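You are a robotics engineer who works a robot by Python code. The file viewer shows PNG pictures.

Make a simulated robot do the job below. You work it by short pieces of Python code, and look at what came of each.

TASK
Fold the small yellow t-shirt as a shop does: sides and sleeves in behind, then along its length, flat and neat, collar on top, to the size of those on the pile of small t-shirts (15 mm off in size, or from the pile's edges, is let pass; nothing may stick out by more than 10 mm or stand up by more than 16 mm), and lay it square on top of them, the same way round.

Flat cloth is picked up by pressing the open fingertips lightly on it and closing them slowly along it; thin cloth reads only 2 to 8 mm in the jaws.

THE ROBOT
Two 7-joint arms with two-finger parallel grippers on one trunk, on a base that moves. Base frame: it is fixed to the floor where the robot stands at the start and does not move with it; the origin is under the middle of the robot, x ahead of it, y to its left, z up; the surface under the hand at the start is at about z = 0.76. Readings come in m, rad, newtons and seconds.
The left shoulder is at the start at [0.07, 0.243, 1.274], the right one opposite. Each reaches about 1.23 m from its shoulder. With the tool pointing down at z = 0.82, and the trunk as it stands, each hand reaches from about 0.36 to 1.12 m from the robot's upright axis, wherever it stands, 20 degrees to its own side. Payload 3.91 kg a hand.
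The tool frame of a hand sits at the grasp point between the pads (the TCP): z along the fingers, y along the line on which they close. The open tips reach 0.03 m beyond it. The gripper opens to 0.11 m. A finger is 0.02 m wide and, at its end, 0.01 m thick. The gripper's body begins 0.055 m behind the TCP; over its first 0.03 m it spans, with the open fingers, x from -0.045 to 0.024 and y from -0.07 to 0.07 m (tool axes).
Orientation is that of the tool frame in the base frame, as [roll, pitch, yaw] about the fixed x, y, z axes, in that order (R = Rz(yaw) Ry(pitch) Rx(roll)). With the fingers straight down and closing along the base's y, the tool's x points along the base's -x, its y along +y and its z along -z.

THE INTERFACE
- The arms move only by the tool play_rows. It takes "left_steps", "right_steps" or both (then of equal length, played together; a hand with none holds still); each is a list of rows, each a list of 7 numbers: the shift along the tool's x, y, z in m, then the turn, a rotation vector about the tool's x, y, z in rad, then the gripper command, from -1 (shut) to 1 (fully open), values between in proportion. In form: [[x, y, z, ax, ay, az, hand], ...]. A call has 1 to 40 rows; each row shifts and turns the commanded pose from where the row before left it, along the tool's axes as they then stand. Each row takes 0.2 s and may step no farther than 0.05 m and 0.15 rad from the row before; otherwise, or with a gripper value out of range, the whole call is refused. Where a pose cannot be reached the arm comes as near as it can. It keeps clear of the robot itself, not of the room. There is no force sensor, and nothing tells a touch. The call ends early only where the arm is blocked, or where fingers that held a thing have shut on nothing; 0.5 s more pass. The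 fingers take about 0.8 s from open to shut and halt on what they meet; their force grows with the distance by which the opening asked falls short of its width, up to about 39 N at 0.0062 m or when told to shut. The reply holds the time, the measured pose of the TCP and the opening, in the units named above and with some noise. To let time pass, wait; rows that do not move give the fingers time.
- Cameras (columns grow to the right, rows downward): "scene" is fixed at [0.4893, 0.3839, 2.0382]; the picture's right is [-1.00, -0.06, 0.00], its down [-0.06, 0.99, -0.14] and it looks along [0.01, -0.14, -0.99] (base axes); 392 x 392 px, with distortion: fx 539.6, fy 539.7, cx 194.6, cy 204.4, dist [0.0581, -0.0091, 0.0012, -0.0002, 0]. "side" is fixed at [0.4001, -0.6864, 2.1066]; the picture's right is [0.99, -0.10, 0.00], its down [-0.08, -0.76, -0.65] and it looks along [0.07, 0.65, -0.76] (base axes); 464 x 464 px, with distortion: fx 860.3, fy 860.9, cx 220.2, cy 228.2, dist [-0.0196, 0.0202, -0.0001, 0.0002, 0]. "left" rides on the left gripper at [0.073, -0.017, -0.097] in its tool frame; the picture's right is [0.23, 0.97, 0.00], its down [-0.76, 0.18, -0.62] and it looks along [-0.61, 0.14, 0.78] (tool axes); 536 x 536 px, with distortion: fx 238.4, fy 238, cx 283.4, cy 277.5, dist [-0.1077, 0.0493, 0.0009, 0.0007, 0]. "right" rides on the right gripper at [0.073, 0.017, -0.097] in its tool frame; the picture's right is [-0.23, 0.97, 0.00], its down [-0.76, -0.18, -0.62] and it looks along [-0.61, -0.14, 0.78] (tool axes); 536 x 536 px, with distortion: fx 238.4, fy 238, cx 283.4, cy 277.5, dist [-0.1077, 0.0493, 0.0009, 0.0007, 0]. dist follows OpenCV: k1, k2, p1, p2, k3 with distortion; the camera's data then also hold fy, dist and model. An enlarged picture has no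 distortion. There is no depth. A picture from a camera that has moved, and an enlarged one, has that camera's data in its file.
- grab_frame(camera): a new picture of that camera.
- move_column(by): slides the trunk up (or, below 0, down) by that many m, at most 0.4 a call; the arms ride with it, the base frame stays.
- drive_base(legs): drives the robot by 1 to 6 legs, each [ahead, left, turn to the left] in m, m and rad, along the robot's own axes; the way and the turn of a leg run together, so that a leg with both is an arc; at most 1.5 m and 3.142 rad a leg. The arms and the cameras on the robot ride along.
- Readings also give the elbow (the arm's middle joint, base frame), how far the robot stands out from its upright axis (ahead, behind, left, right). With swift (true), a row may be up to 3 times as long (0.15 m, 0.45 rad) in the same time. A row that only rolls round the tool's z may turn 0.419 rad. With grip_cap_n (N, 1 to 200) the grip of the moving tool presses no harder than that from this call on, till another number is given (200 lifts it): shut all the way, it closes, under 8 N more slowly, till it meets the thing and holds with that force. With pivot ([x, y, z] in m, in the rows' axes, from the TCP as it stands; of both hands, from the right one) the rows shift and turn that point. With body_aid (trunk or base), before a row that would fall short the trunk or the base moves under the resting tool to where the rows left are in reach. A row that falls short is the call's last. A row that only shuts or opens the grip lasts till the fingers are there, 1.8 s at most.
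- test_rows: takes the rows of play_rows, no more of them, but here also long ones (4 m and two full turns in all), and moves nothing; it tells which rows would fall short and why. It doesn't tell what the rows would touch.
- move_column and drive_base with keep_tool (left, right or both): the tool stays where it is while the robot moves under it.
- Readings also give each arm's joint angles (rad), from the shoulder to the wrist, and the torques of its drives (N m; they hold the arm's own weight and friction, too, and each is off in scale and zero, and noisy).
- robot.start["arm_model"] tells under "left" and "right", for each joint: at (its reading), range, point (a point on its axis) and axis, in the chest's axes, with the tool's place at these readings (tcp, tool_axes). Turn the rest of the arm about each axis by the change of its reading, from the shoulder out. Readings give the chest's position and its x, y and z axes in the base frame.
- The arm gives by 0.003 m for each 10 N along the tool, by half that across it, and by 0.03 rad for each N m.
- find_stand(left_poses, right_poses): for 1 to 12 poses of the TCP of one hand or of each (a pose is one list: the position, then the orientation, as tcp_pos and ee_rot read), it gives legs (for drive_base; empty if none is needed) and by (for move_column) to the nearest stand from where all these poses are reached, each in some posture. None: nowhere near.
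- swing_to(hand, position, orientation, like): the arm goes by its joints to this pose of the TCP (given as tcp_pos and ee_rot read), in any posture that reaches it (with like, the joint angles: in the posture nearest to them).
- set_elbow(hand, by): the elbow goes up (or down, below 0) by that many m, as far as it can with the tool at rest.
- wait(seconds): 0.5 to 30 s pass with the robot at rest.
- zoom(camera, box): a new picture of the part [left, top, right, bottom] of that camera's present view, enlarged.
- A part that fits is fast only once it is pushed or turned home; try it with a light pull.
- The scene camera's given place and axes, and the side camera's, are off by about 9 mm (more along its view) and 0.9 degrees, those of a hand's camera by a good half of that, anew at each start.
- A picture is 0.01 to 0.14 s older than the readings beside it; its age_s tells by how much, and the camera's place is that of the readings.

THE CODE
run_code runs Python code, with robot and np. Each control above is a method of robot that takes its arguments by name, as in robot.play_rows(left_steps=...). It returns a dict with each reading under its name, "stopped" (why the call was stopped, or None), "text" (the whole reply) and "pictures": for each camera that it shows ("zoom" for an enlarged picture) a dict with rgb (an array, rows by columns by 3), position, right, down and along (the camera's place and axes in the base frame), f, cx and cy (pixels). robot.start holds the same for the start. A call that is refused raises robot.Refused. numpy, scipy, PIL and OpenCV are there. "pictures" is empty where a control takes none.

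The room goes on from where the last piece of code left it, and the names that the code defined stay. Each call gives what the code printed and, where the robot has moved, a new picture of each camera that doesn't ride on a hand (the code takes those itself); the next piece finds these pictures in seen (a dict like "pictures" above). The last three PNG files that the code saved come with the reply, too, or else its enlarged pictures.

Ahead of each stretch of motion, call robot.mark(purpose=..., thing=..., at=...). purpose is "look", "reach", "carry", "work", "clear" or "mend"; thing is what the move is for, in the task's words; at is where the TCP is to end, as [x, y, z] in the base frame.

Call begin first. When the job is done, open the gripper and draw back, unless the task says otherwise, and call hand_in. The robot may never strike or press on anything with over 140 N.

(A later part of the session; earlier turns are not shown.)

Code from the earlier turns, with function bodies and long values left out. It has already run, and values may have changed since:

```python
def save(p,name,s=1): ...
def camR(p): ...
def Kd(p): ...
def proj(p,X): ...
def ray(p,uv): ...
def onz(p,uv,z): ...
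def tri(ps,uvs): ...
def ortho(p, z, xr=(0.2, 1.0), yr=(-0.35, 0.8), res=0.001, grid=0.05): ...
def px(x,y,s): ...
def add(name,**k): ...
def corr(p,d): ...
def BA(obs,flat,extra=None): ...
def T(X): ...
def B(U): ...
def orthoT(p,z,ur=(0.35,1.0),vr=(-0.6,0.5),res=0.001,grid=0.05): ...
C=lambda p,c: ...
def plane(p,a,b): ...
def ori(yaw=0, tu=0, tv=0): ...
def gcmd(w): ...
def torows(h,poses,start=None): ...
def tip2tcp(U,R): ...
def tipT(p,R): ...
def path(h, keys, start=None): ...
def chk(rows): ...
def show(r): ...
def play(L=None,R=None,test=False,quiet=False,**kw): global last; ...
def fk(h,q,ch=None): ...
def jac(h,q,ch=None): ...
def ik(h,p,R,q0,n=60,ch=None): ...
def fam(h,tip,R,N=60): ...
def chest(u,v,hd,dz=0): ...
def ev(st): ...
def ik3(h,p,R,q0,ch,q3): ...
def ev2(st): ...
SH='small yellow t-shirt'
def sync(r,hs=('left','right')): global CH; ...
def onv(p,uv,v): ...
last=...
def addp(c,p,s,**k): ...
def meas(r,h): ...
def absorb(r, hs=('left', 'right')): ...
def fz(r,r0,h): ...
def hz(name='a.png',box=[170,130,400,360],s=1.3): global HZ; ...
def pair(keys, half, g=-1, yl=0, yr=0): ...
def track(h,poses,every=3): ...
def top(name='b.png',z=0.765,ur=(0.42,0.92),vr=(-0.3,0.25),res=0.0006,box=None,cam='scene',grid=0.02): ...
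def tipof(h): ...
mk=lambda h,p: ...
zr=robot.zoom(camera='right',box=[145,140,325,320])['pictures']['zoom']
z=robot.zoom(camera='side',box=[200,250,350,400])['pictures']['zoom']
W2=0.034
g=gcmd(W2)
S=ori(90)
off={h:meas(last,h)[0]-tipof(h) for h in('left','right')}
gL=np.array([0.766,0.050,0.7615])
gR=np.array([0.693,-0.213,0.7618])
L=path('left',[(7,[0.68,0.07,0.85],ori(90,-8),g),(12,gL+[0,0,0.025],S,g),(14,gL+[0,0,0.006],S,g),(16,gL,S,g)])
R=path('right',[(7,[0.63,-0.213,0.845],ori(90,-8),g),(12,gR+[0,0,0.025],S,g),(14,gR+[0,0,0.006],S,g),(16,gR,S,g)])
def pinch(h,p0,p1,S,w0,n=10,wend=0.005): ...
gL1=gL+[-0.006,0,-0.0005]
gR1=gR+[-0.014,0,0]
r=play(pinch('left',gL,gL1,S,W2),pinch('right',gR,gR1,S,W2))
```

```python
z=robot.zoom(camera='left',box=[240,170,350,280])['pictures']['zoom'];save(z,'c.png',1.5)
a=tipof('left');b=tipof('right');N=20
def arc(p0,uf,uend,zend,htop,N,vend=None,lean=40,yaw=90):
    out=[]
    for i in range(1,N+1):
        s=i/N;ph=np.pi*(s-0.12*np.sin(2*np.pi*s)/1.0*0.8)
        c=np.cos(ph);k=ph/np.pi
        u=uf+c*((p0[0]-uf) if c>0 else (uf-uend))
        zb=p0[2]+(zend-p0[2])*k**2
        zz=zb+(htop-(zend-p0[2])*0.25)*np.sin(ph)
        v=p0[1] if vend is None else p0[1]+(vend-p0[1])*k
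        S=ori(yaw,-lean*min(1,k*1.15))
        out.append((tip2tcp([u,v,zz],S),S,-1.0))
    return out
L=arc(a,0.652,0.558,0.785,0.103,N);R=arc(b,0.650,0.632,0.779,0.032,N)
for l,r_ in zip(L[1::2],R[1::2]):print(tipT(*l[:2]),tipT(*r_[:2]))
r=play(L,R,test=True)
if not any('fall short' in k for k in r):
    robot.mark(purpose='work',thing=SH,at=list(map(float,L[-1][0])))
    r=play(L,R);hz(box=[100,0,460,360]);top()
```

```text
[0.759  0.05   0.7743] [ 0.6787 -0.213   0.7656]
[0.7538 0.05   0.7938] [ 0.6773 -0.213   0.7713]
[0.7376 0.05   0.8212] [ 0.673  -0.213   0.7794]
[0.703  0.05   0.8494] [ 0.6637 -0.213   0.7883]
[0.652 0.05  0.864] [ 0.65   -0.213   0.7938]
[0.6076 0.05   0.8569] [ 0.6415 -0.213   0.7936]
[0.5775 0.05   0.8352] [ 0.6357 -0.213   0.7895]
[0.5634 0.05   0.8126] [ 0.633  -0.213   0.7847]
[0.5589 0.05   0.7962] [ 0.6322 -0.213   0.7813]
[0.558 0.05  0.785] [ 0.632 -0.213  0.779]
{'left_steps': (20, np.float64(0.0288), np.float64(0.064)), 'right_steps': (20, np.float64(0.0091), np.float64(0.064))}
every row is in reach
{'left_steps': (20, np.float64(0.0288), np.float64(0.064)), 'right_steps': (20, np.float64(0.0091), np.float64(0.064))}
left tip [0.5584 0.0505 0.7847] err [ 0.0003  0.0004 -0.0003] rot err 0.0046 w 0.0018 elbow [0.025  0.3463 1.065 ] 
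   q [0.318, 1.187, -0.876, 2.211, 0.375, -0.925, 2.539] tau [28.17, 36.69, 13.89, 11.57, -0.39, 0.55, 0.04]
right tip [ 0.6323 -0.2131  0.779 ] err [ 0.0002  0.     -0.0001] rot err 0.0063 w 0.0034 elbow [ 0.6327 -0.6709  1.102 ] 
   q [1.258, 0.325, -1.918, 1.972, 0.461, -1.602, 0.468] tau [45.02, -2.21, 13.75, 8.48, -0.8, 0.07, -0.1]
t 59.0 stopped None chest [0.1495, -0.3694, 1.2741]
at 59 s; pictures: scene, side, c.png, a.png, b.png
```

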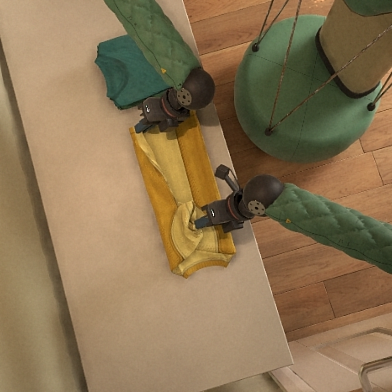

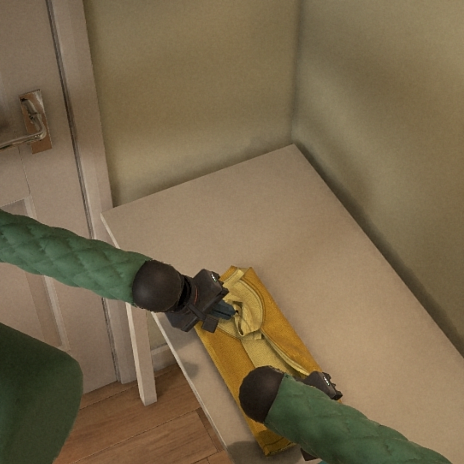

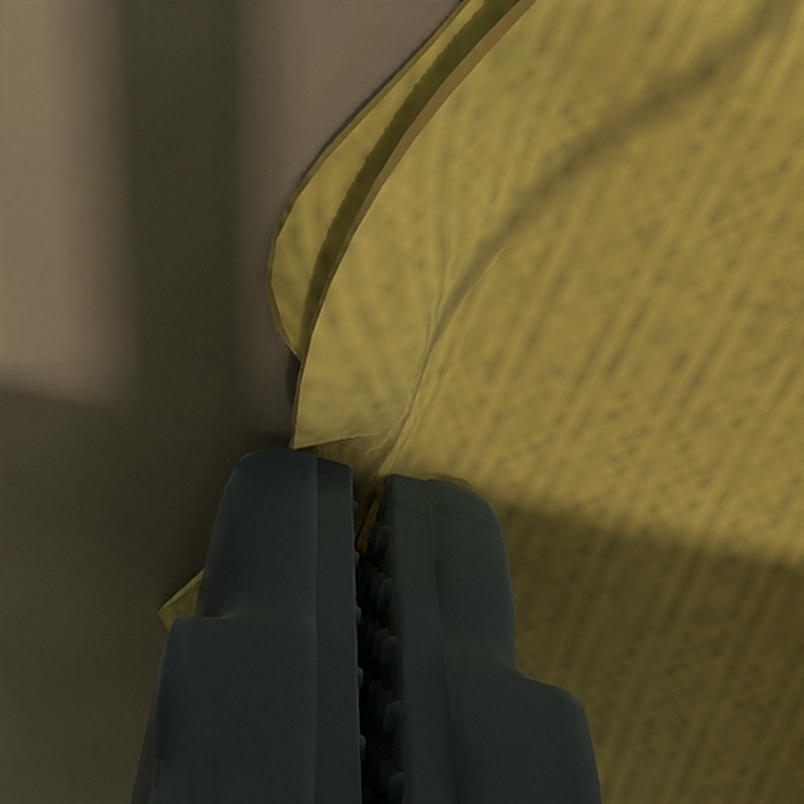

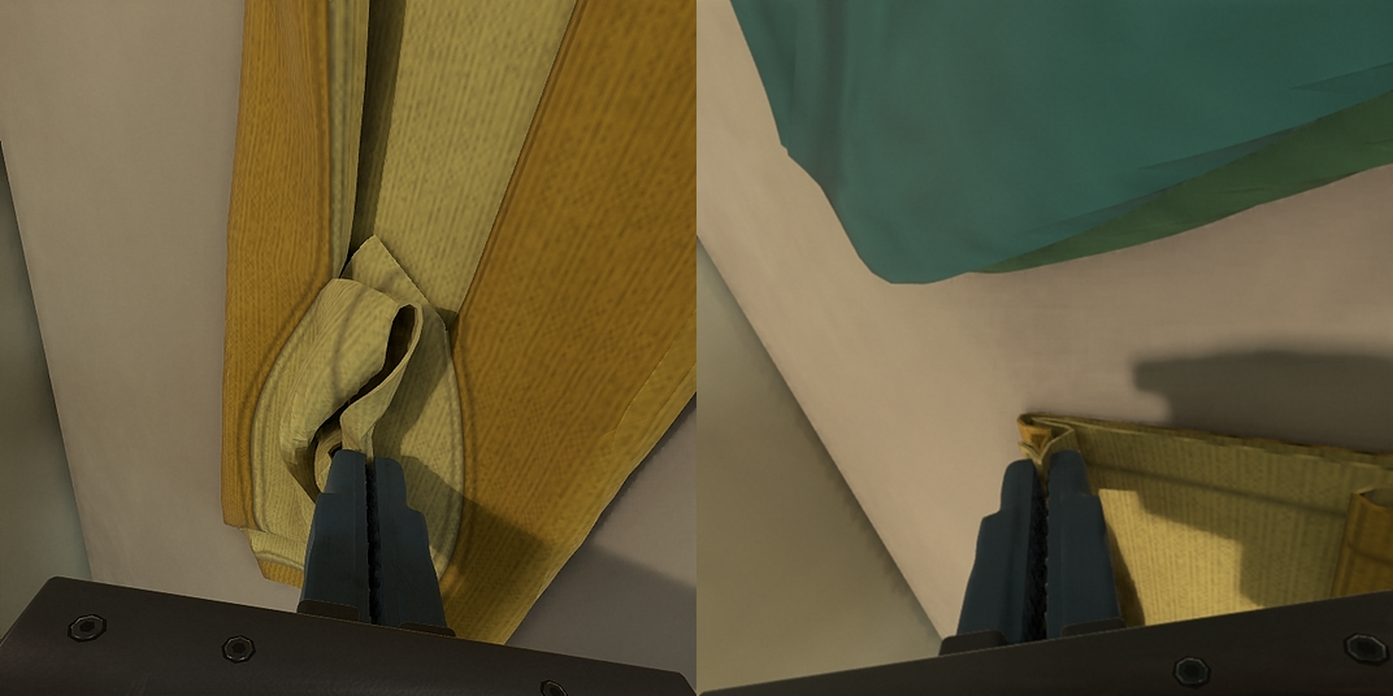

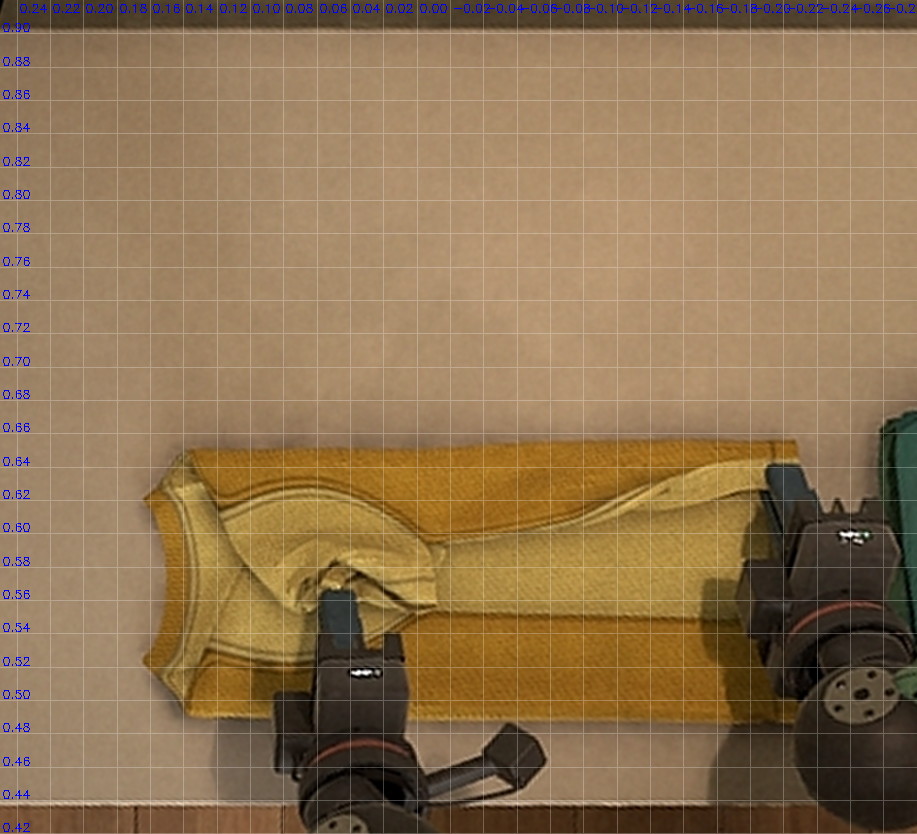

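```python
z=robot.zoom(camera='left',box=[225,130,435,340])['pictures']['zoom'];save(z,'a.png',1.9)
z=robot.zoom(camera='right',box=[235,175,345,285])['pictures']['zoom'];save(z,'b.png',1.5)
z=robot.zoom(camera='side',box=[200,260,310,370])['pictures']['zoom'];save(z,'c.png',2)
```

```text
at 59 s; pictures: a.png, b.png, c.png
```

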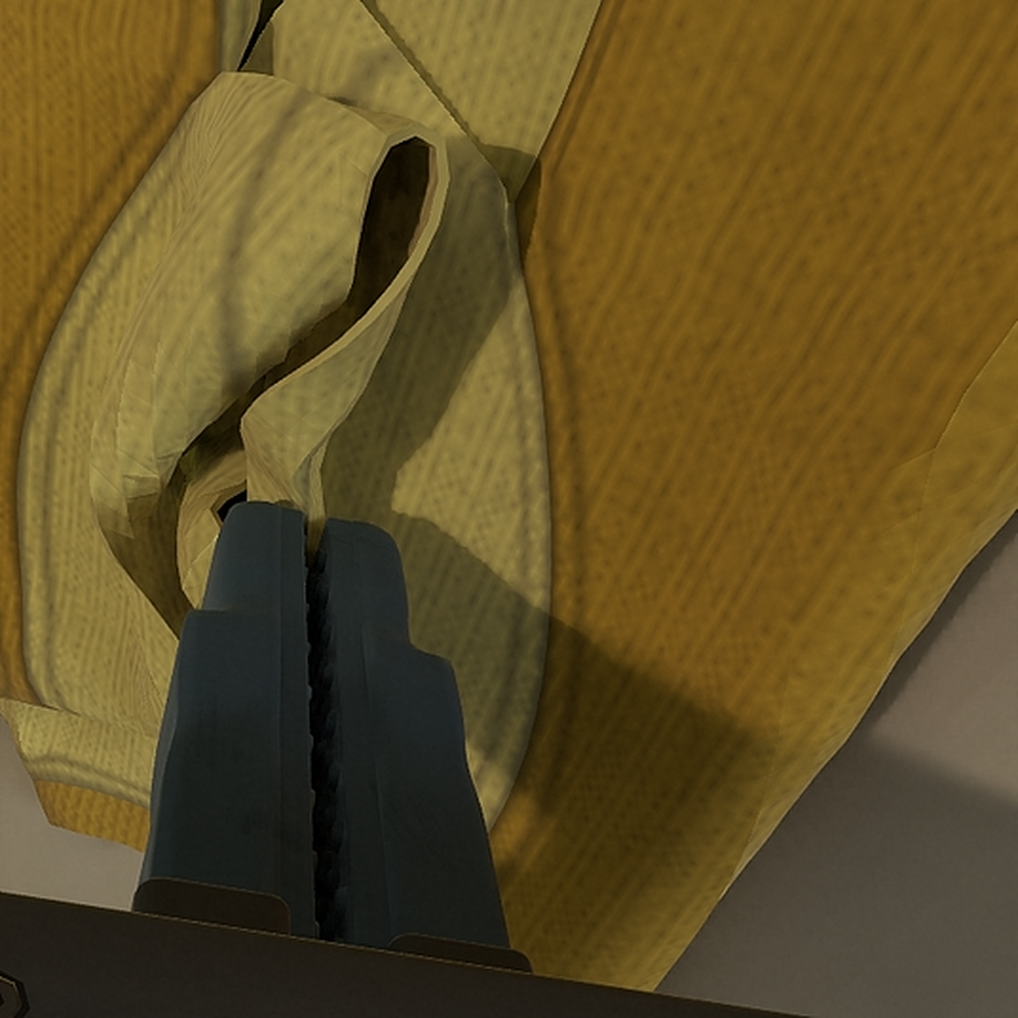

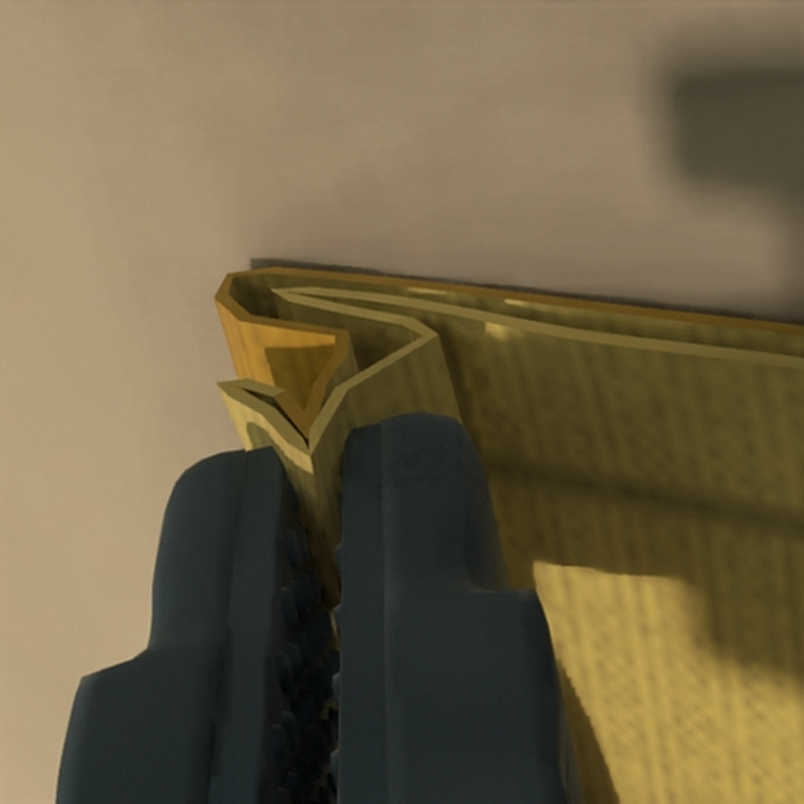

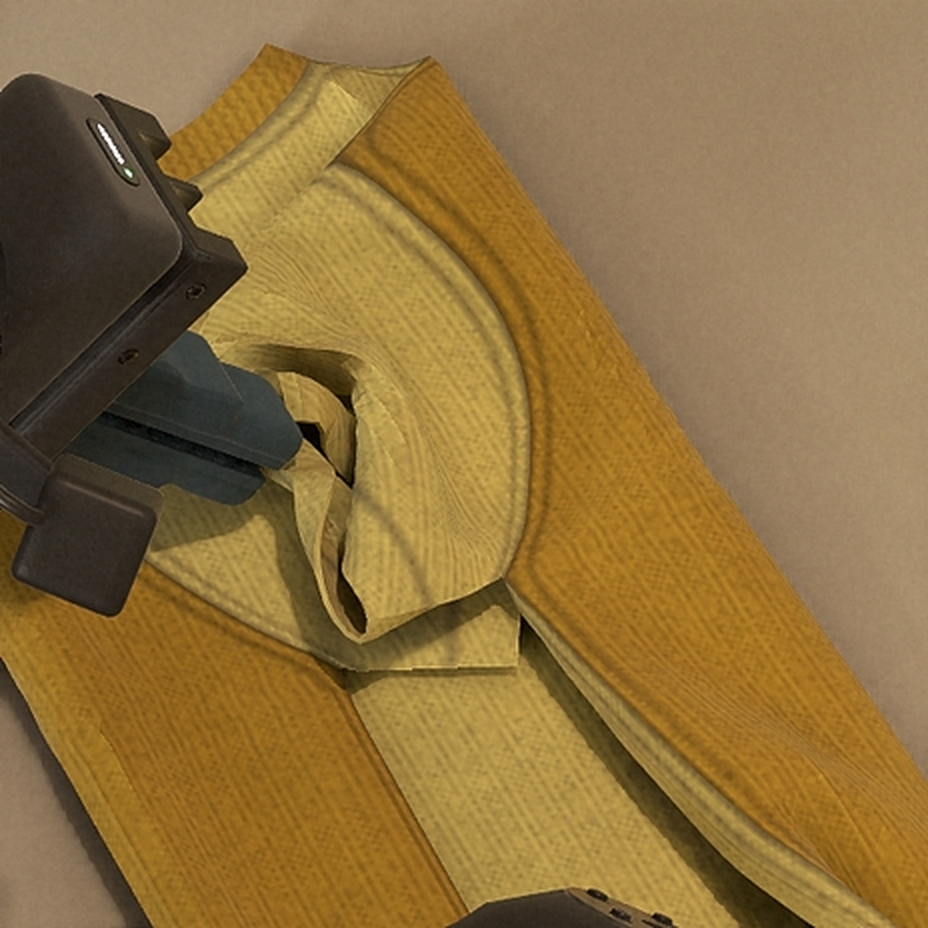

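```python
S=ori(90,-40);a=tipof('left');b=tipof('right');g=gcmd(0.018)
L=path('left',[(2,a+[-0.001,0,0.0005],S,g),(8,a+[-0.055,0,0.005],S,g),(11,a+[-0.085,0,0.03],S,g),(14,a+[-0.09,0.0,0.08],ori(90,-28),gcmd(0.03))])
R=path('right',[(2,b+[-0.001,0,0.0005],S,g),(8,b+[-0.048,0,0.003],S,g),(11,b+[-0.08,0,0.03],S,g),(14,b+[-0.13,0.01,0.08],ori(90,-28),gcmd(0.03))])
robot.mark(purpose='clear',thing=SH,at=list(map(float,L[-1][0])))
r=play(L,R);hz(box=[0,0,406,406]);zt=top(ur=(0.44,0.72),vr=(-0.27,0.2),res=0.0004)
z=robot.zoom(camera='side',box=[170,250,380,460])['pictures']['zoom'];save(z,'c.png',2.2)
```

```text
{'left_steps': (14, np.float64(0.0208), np.float64(0.07)), 'right_steps': (14, np.float64(0.0271), np.float64(0.07))}
left tip [0.4685 0.0501 0.865 ] err [ 0.0004  0.     -0.0001] rot err 0.0043 w 0.0295 elbow [-0.0072  0.3751  1.155 ] 
   q [0.332, 1.368, -0.803, 2.419, 0.691, -1.1, 2.499] tau [23.94, 38.54, 12.95, 9.31, -0.43, 0.32, -0.02]
right tip [ 0.5016 -0.203   0.859 ] err [-0.0006 -0.     -0.0001] rot err 0.0062 w 0.0304 elbow [ 0.6321 -0.6462  1.093 ] 
   q [1.237, 0.283, -1.77, 2.189, 0.712, -1.789, 0.531] tau [42.7, -1.13, 15.31, 9.3, -0.41, -0.03, -0.01]
t 63.5 stopped None chest [0.1484, -0.3693, 1.2733]
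at 64 s; pictures: scene, side, a.png, b.png, c.png
```

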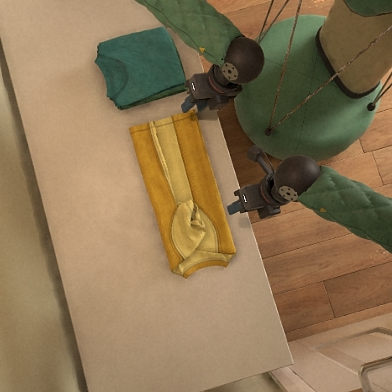

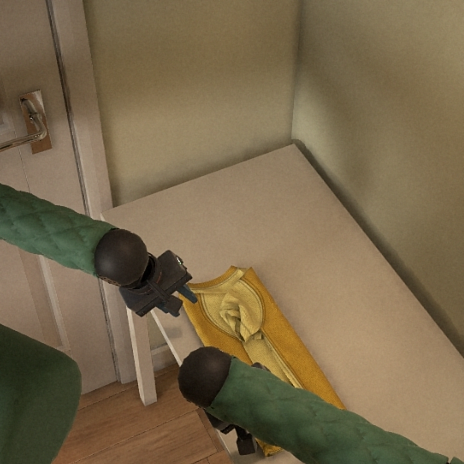

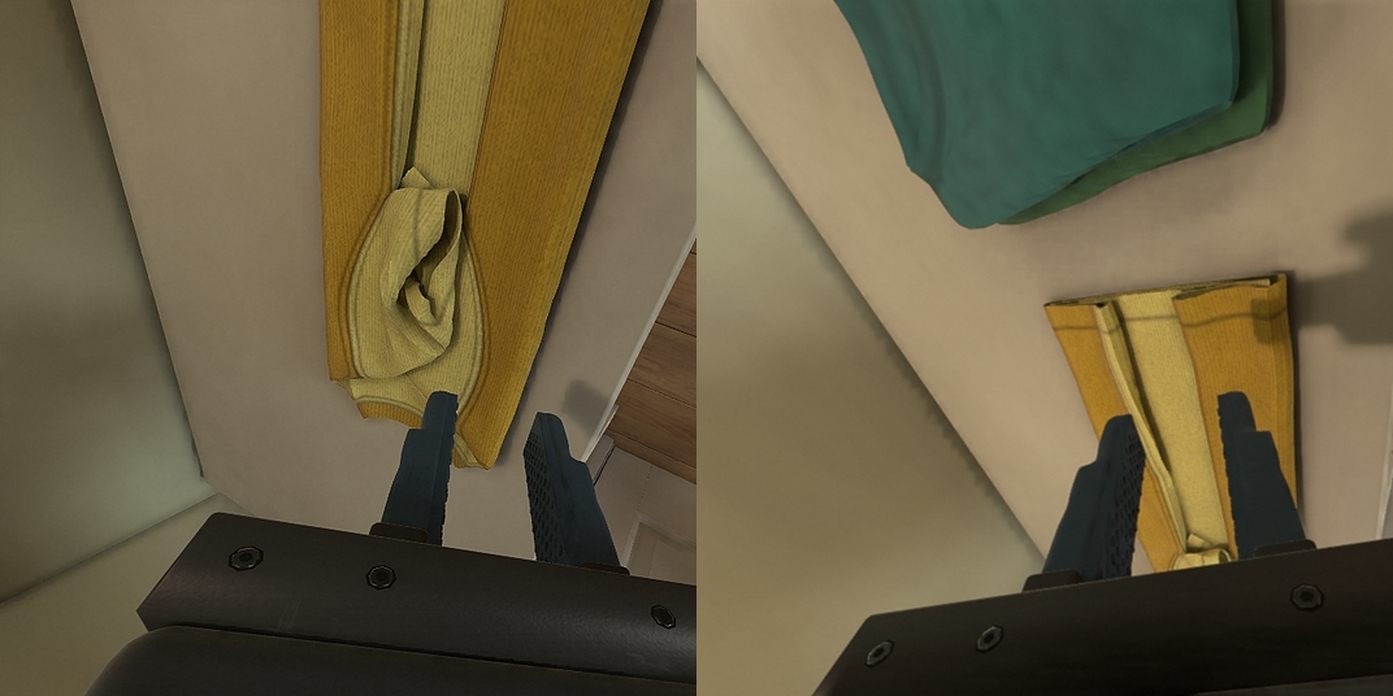

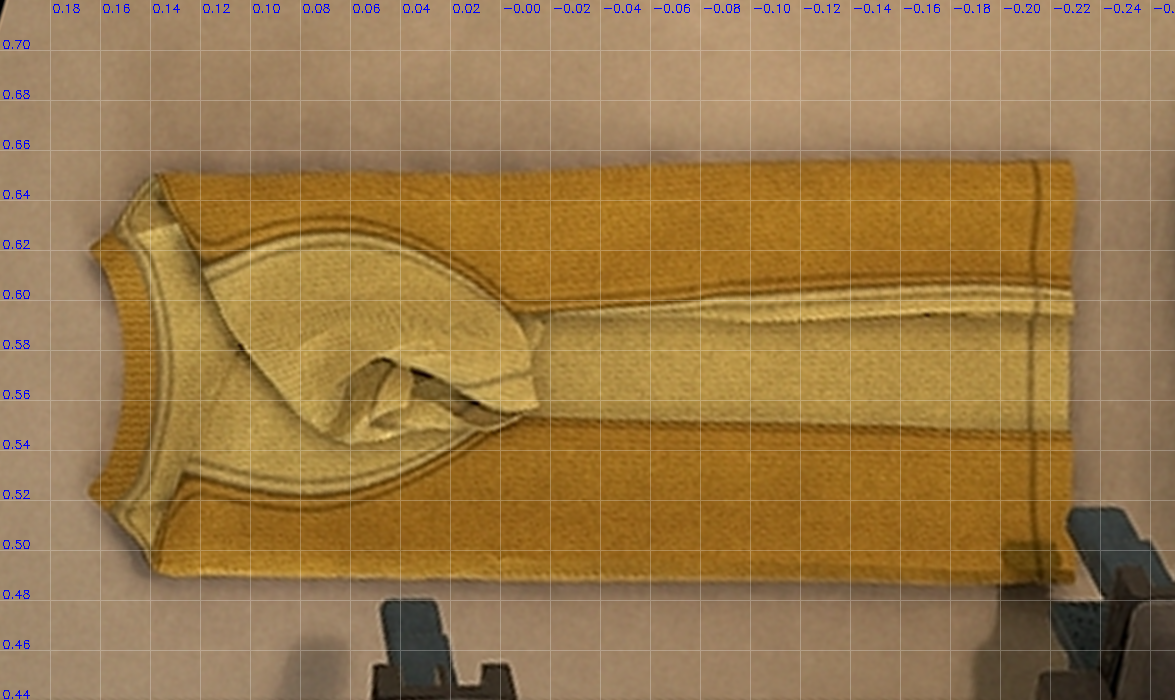

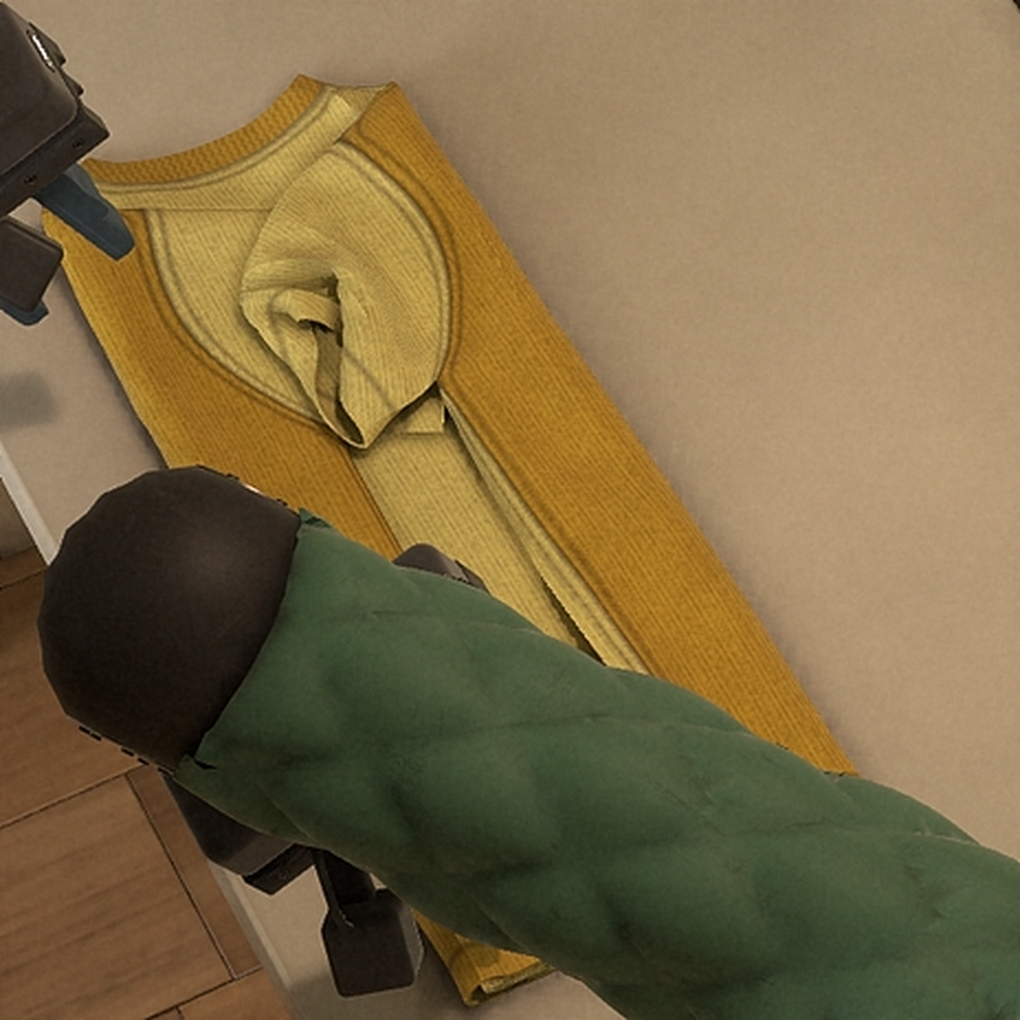

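```python
A1=robot.zoom(camera='left',box=[195,100,305,230])['pictures']['zoom'];save(A1,'a.png',2)
A2=robot.zoom(camera='side',box=[205,280,275,350])['pictures']['zoom'];save(A2,'b.png',2)
A3=robot.zoom(camera='scene',box=[160,190,226,256])['pictures']['zoom'];save(A3,'c.png',2.4)
print(A1['rgb'].shape)
```

```text
(536, 536, 3)
at 64 s; pictures: a.png, b.png, c.png
```

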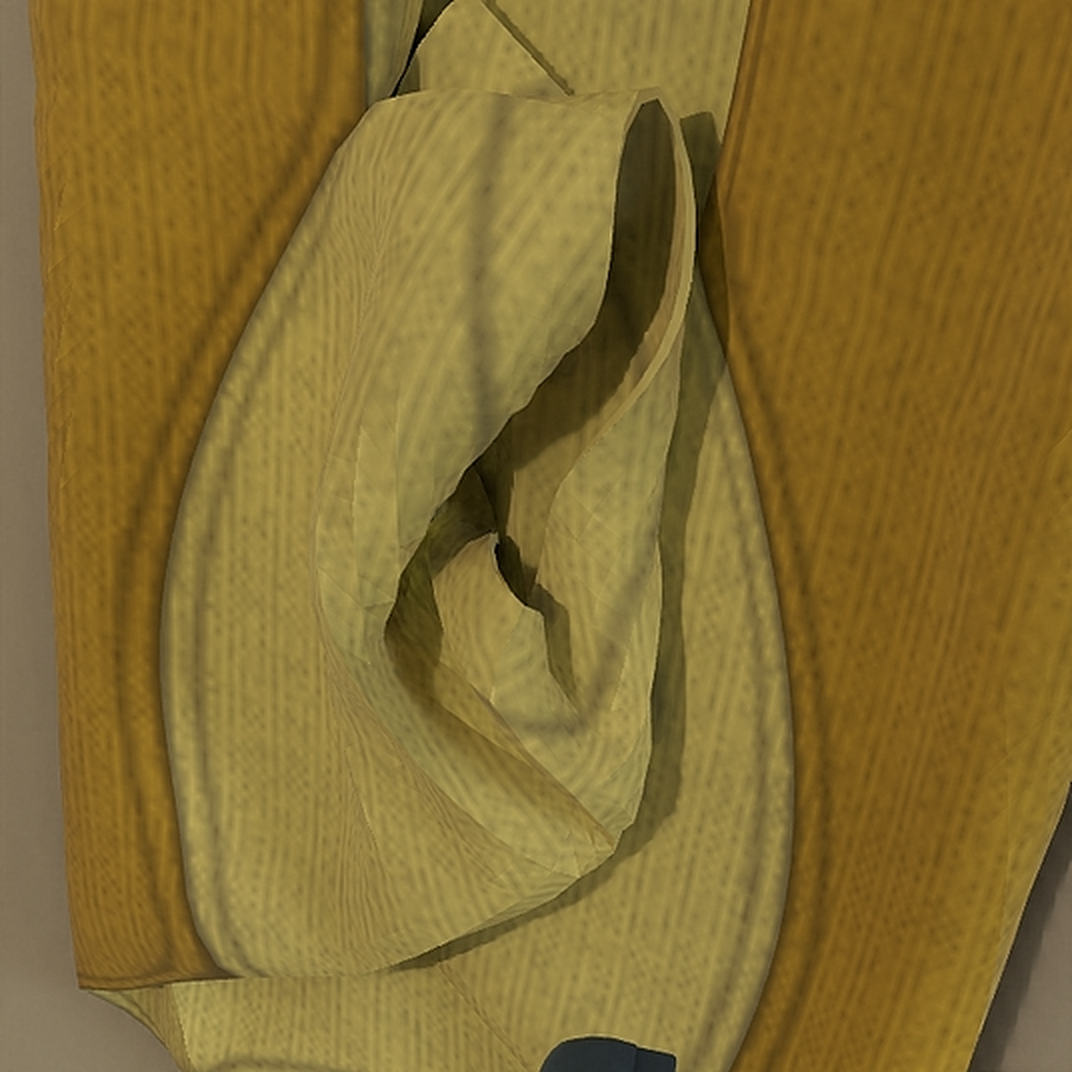

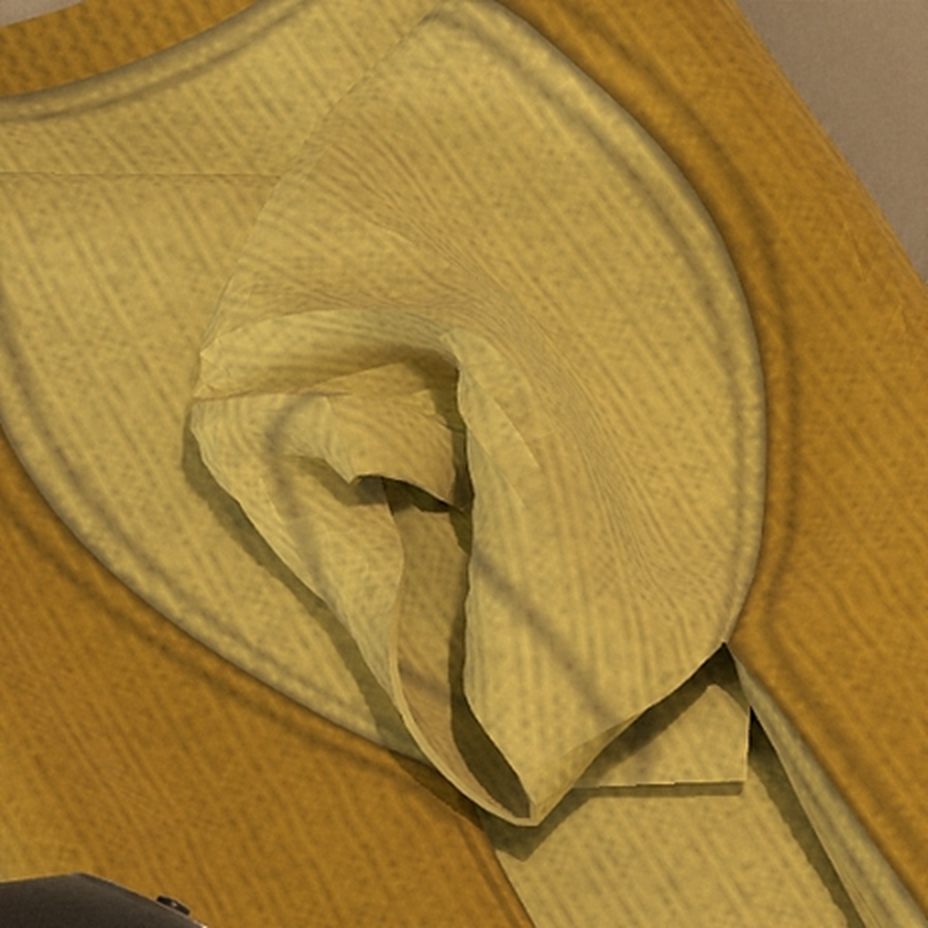

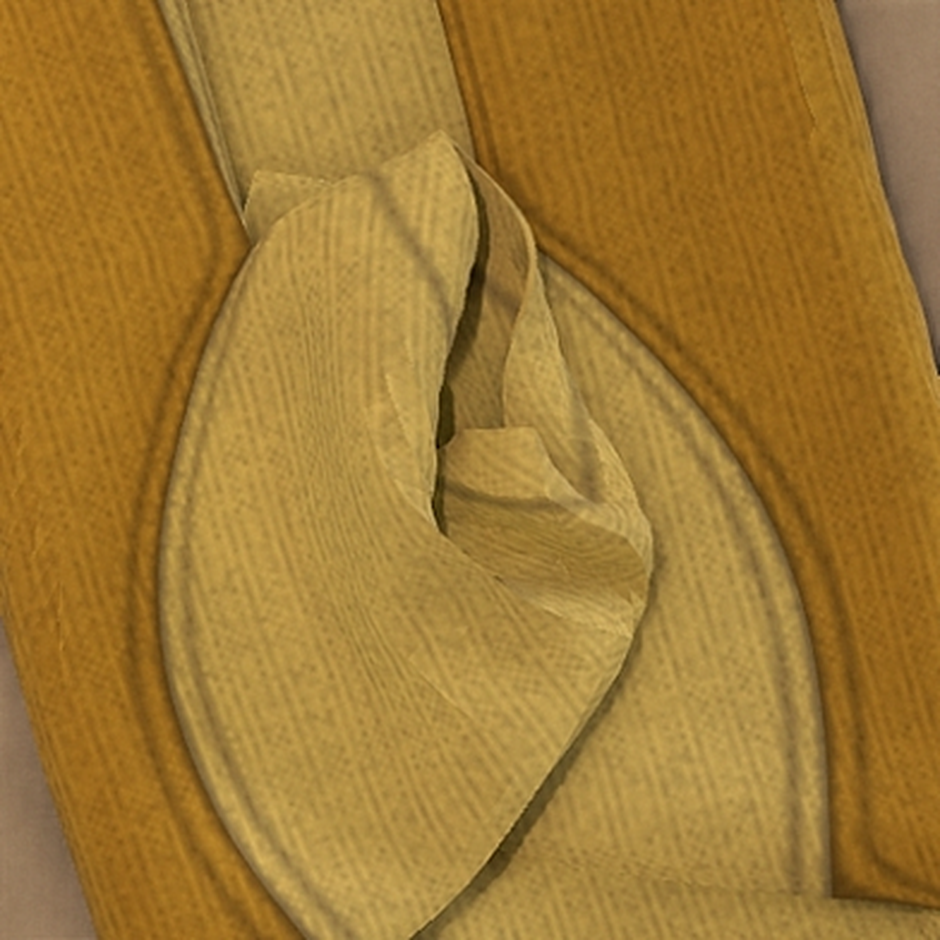

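```python
cl,cs,cc=C(A1,'left'),C(A2,'side'),C(A3,'scene')
def t3(nm,*pp):
    X,e=tri([p for p,_,_ in pp],[px(*u,s) for _,u,s in pp]);print(nm,T(X),np.round(e,4))
t3('corner tip',(cl,(528,606),2),(cs,(352,478),2),(cc,(533,428),2.4))
t3('corner far end',(cl,(493,534),2),(cs,(455,505),2),(cc,(452,438),2.4))
t3('arch top',(cl,(387,630),2),(cs,(457,365),2),(cc,(440,530),2.4))
t3('lower cuff corner',(cl,(650,90),2),(cs,(535,824),2),(cc,(443,131),2.4))
t3('top edge bend',(cl,(578,877),2),(cs,(202,355),2),(cc,(632,638),2.4))
t3('top edge bend2',(cl,(622,832),2),(cs,(193,402),2),(cc,(652,565),2.4))
t3('sleeve1 low corner',(cs,(745,780),2),(cc,(256,170),2.4))
t3('armpit2',(cl,(392,98),2),(cs,(725,643),2),(cc,(250,243),2.4))
t3('shoulder seam2',(cl,(235,975),2),(cs,(447,2),2))
```

```text
corner tip [0.5572 0.0409 0.7879] [0.0006 0.0006 0.0002]
corner far end [0.5709 0.0374 0.7773] [0.0008 0.0008 0.0004]
arch top [0.578  0.0518 0.788 ] [0.0007 0.0009 0.0016]
lower cuff corner [ 0.5581 -0.0134  0.7746] [0.0012 0.001  0.0006]
top edge bend [0.5512 0.0775 0.7755] [0.0006 0.0006 0.0002]
top edge bend2 [0.5445 0.0675 0.7792] [0.0006 0.0006 0.0003]
sleeve1 low corner [ 0.5895 -0.0168  0.7672] [0. 0.]
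armpit2 [ 0.5933 -0.0033  0.7783] [0.0015 0.0014 0.0005]
shoulder seam2 [0.6107 0.1178 0.7769] [0.0008 0.0008]
at 64 s; pictures: none, as the robot has not moved
```

```python
absorb(last,['left']);S=ori(90);W3=0.032;g=gcmd(W3)
gL=np.array([0.5485,0.046,0.775])
L=path('left',[(5,gL+[-0.003,0,0.04],S,g),(9,gL,S,g)])
robot.mark(purpose='mend',thing='sleeve of the '+SH,at=list(map(float,L[-1][0])))
r=play(L)
def lz(name='a.png',box=[215,130,395,310],h='left',s=1.8):
    z=robot.zoom(camera=h,box=box)['pictures']['zoom'];save(z,name,s);return z
lz();z=robot.zoom(camera='side',box=[195,270,285,360])['pictures']['zoom'];save(z,'b.png',1.8)
```

```text
{'left_steps': (9, np.float64(0.027), np.float64(0.099))}
left tip [0.5478 0.046  0.7746] err [-0.0006 -0.0001 -0.0004] rot err 0.0055 w 0.0326 elbow [0.1254 0.3183 1.025 ] 
   q [0.572, 1.014, -0.909, 2.03, 1.037, -1.562, 2.224] tau [39.97, 28.79, 15.06, 10.79, -0.1, 0.22, 0.07]
right tip [ 0.5019 -0.2031  0.8587] err [-0.0002 -0.0002 -0.0004] rot err 0.0062 w 0.0304 elbow [ 0.6315 -0.6449  1.093 ] 
   q [1.236, 0.281, -1.77, 2.189, 0.71, -1.792, 0.532] tau [43.48, -3.25, 14.43, 8.71, -0.5, -0.12, -0.1]
t 65.7 stopped None chest [0.1502, -0.3691, 1.2735]
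at 66 s; pictures: scene, side, a.png, b.png
```

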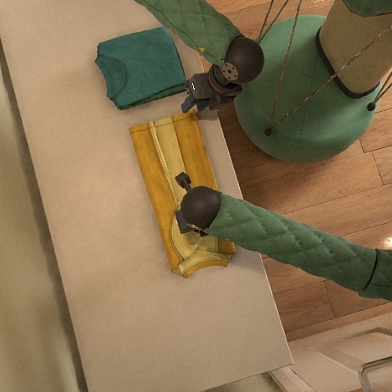

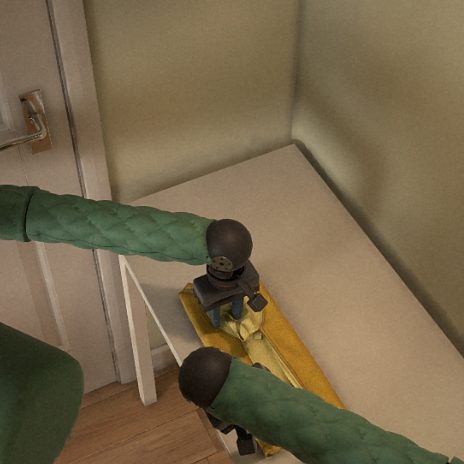

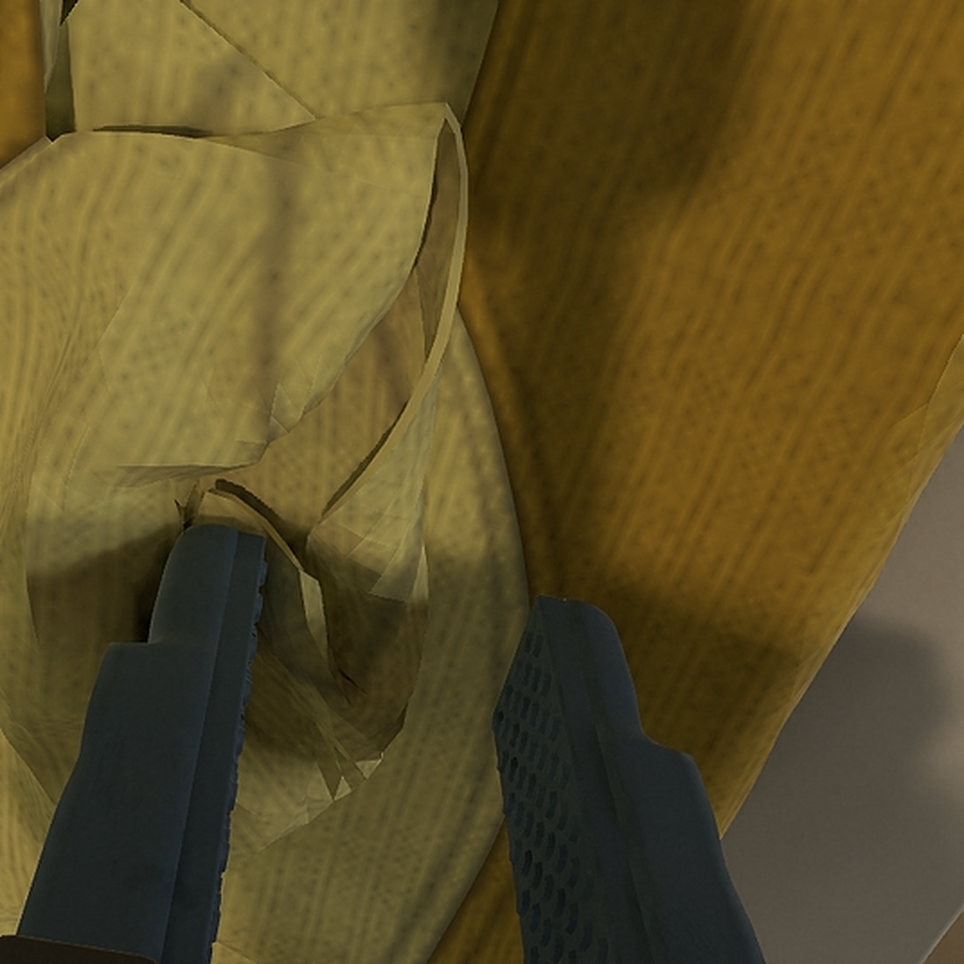

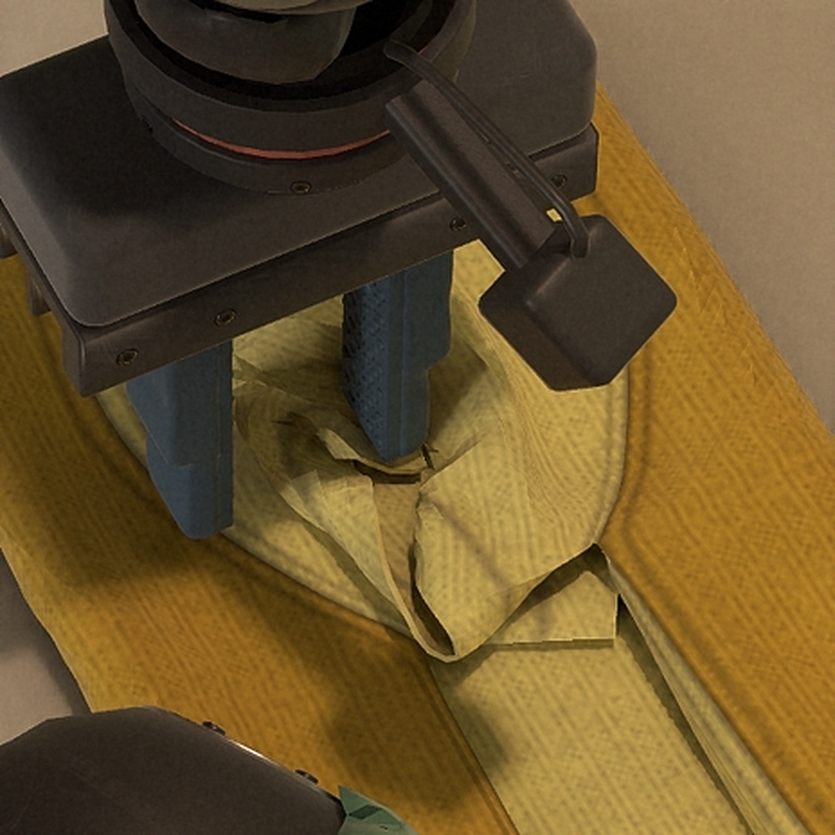

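```python
L=path('left',[(8,gL+[-0.034,0.003,-0.001],S,g)])
robot.mark(purpose='mend',thing='sleeve of the '+SH,at=list(map(float,L[-1][0])))
r=play(L);lz(box=[190,120,390,320]);z=robot.zoom(camera='side',box=[185,270,285,370])['pictures']['zoom'];save(z,'b.png',1.8)
```

```text
{'left_steps': (8, np.float64(0.0043), np.float64(0.0))}
left tip [0.5141 0.0493 0.7743] err [-0.0004  0.0002  0.0003] rot err 0.0045 w 0.0306 elbow [0.1005 0.3316 1.043 ] 
   q [0.538, 1.073, -0.918, 2.091, 1.038, -1.525, 2.248] tau [36.84, 30.71, 14.3, 10.22, 0.01, 0.26, 0.05]
right tip [ 0.5018 -0.2031  0.8588] err [-0.0004 -0.0002 -0.0003] rot err 0.0078 w 0.0304 elbow [ 0.6315 -0.6449  1.094 ] 
   q [1.236, 0.281, -1.772, 2.189, 0.709, -1.791, 0.532] tau [42.3, -0.57, 13.74, 8.08, -0.29, -0.03, -0.12]
t 67.8 stopped None chest [0.1497, -0.3693, 1.2743]
at 68 s; pictures: scene, side, a.png, b.png
```

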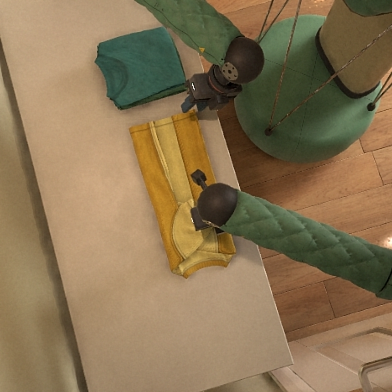

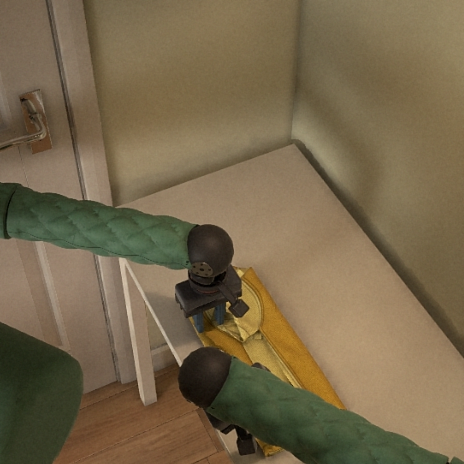

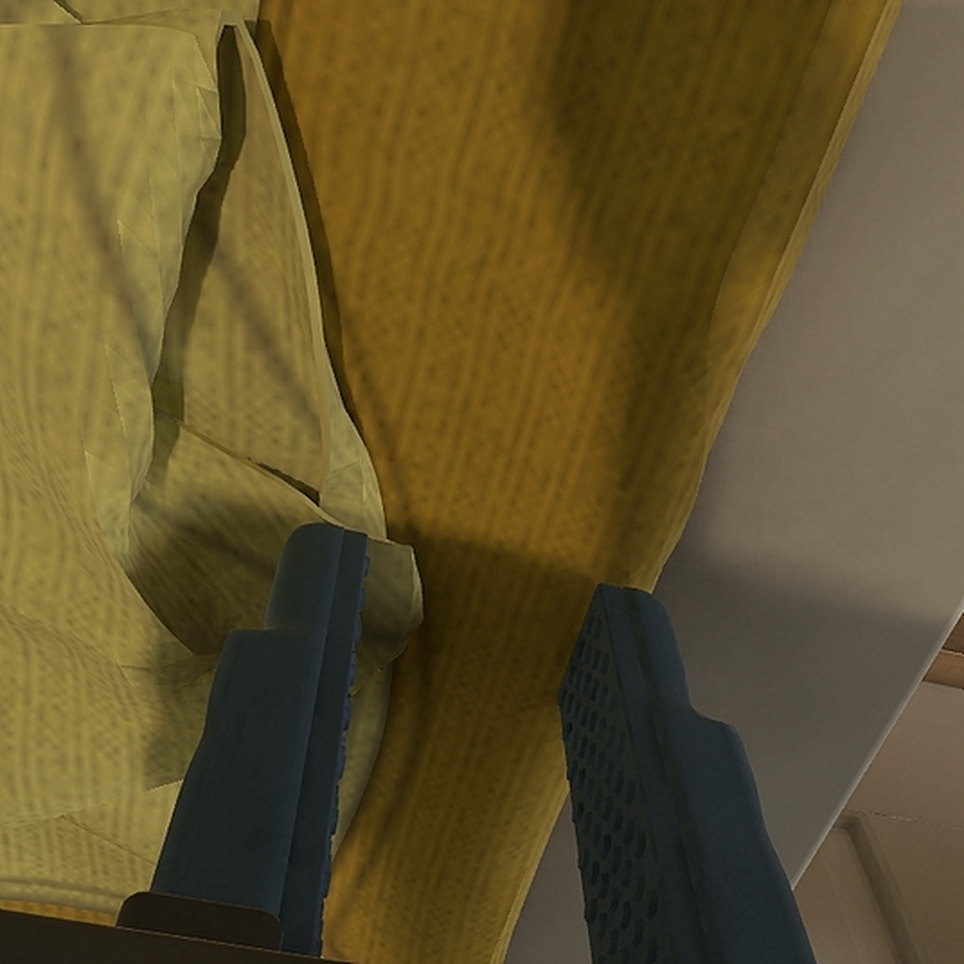

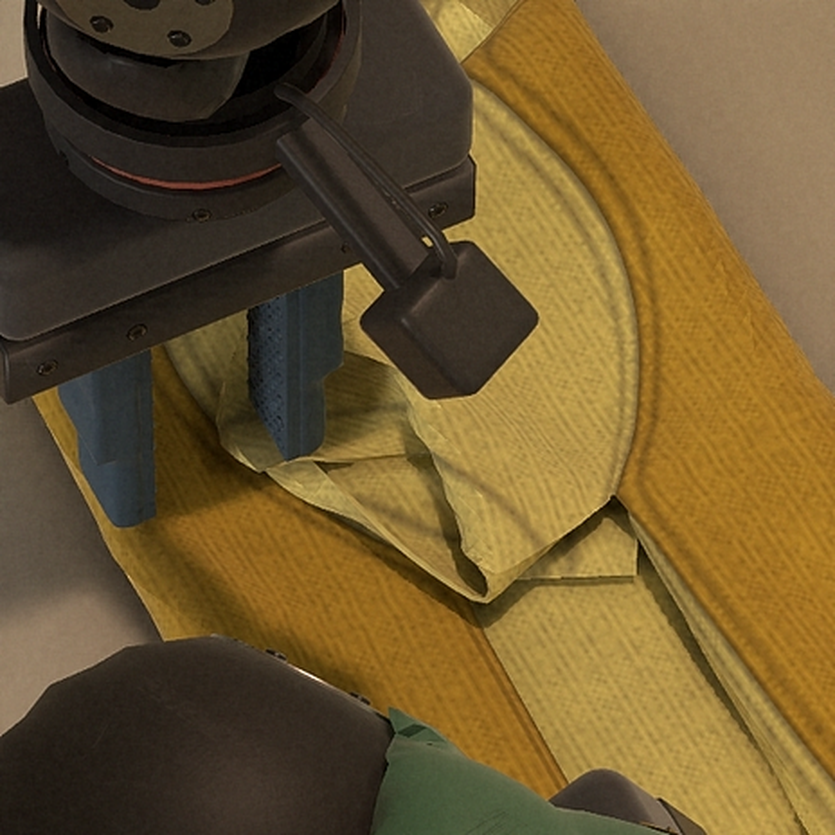

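```python
a=tipof('left')
L=path('left',[(7,a+[-0.018,0.018,-0.0012],S,g)])
robot.mark(purpose='mend',thing='sleeve of the '+SH,at=list(map(float,L[-1][0])))
r=play(L);lz(box=[160,90,390,320]);z=robot.zoom(camera='side',box=[180,260,290,370])['pictures']['zoom'];save(z,'b.png',1.8)
zt=top('c.png',z=0.77,ur=(0.44,0.72),vr=(-0.1,0.2),res=0.0004)
```

```text
{'left_steps': (7, np.float64(0.0036), np.float64(0.0))}
left tip [0.4957 0.0674 0.7724] err [-0.0007  0.0003 -0.0004] rot err 0.0055 w 0.0306 elbow [0.0786 0.3417 1.059 ] 
   q [0.506, 1.124, -0.908, 2.108, 1.049, -1.489, 2.234] tau [35.02, 32.35, 14.17, 9.98, -0.1, 0.28, 0.01]
right tip [ 0.5018 -0.2032  0.8587] err [-0.0003 -0.0002 -0.0004] rot err 0.0062 w 0.0304 elbow [ 0.6312 -0.6458  1.094 ] 
   q [1.236, 0.281, -1.772, 2.189, 0.709, -1.791, 0.532] tau [41.92, -1.82, 14.0, 8.18, -0.37, -0.09, -0.17]
t 69.6 stopped None chest [0.1495, -0.3692, 1.2743]
at 70 s; pictures: scene, side, a.png, b.png, c.png
```

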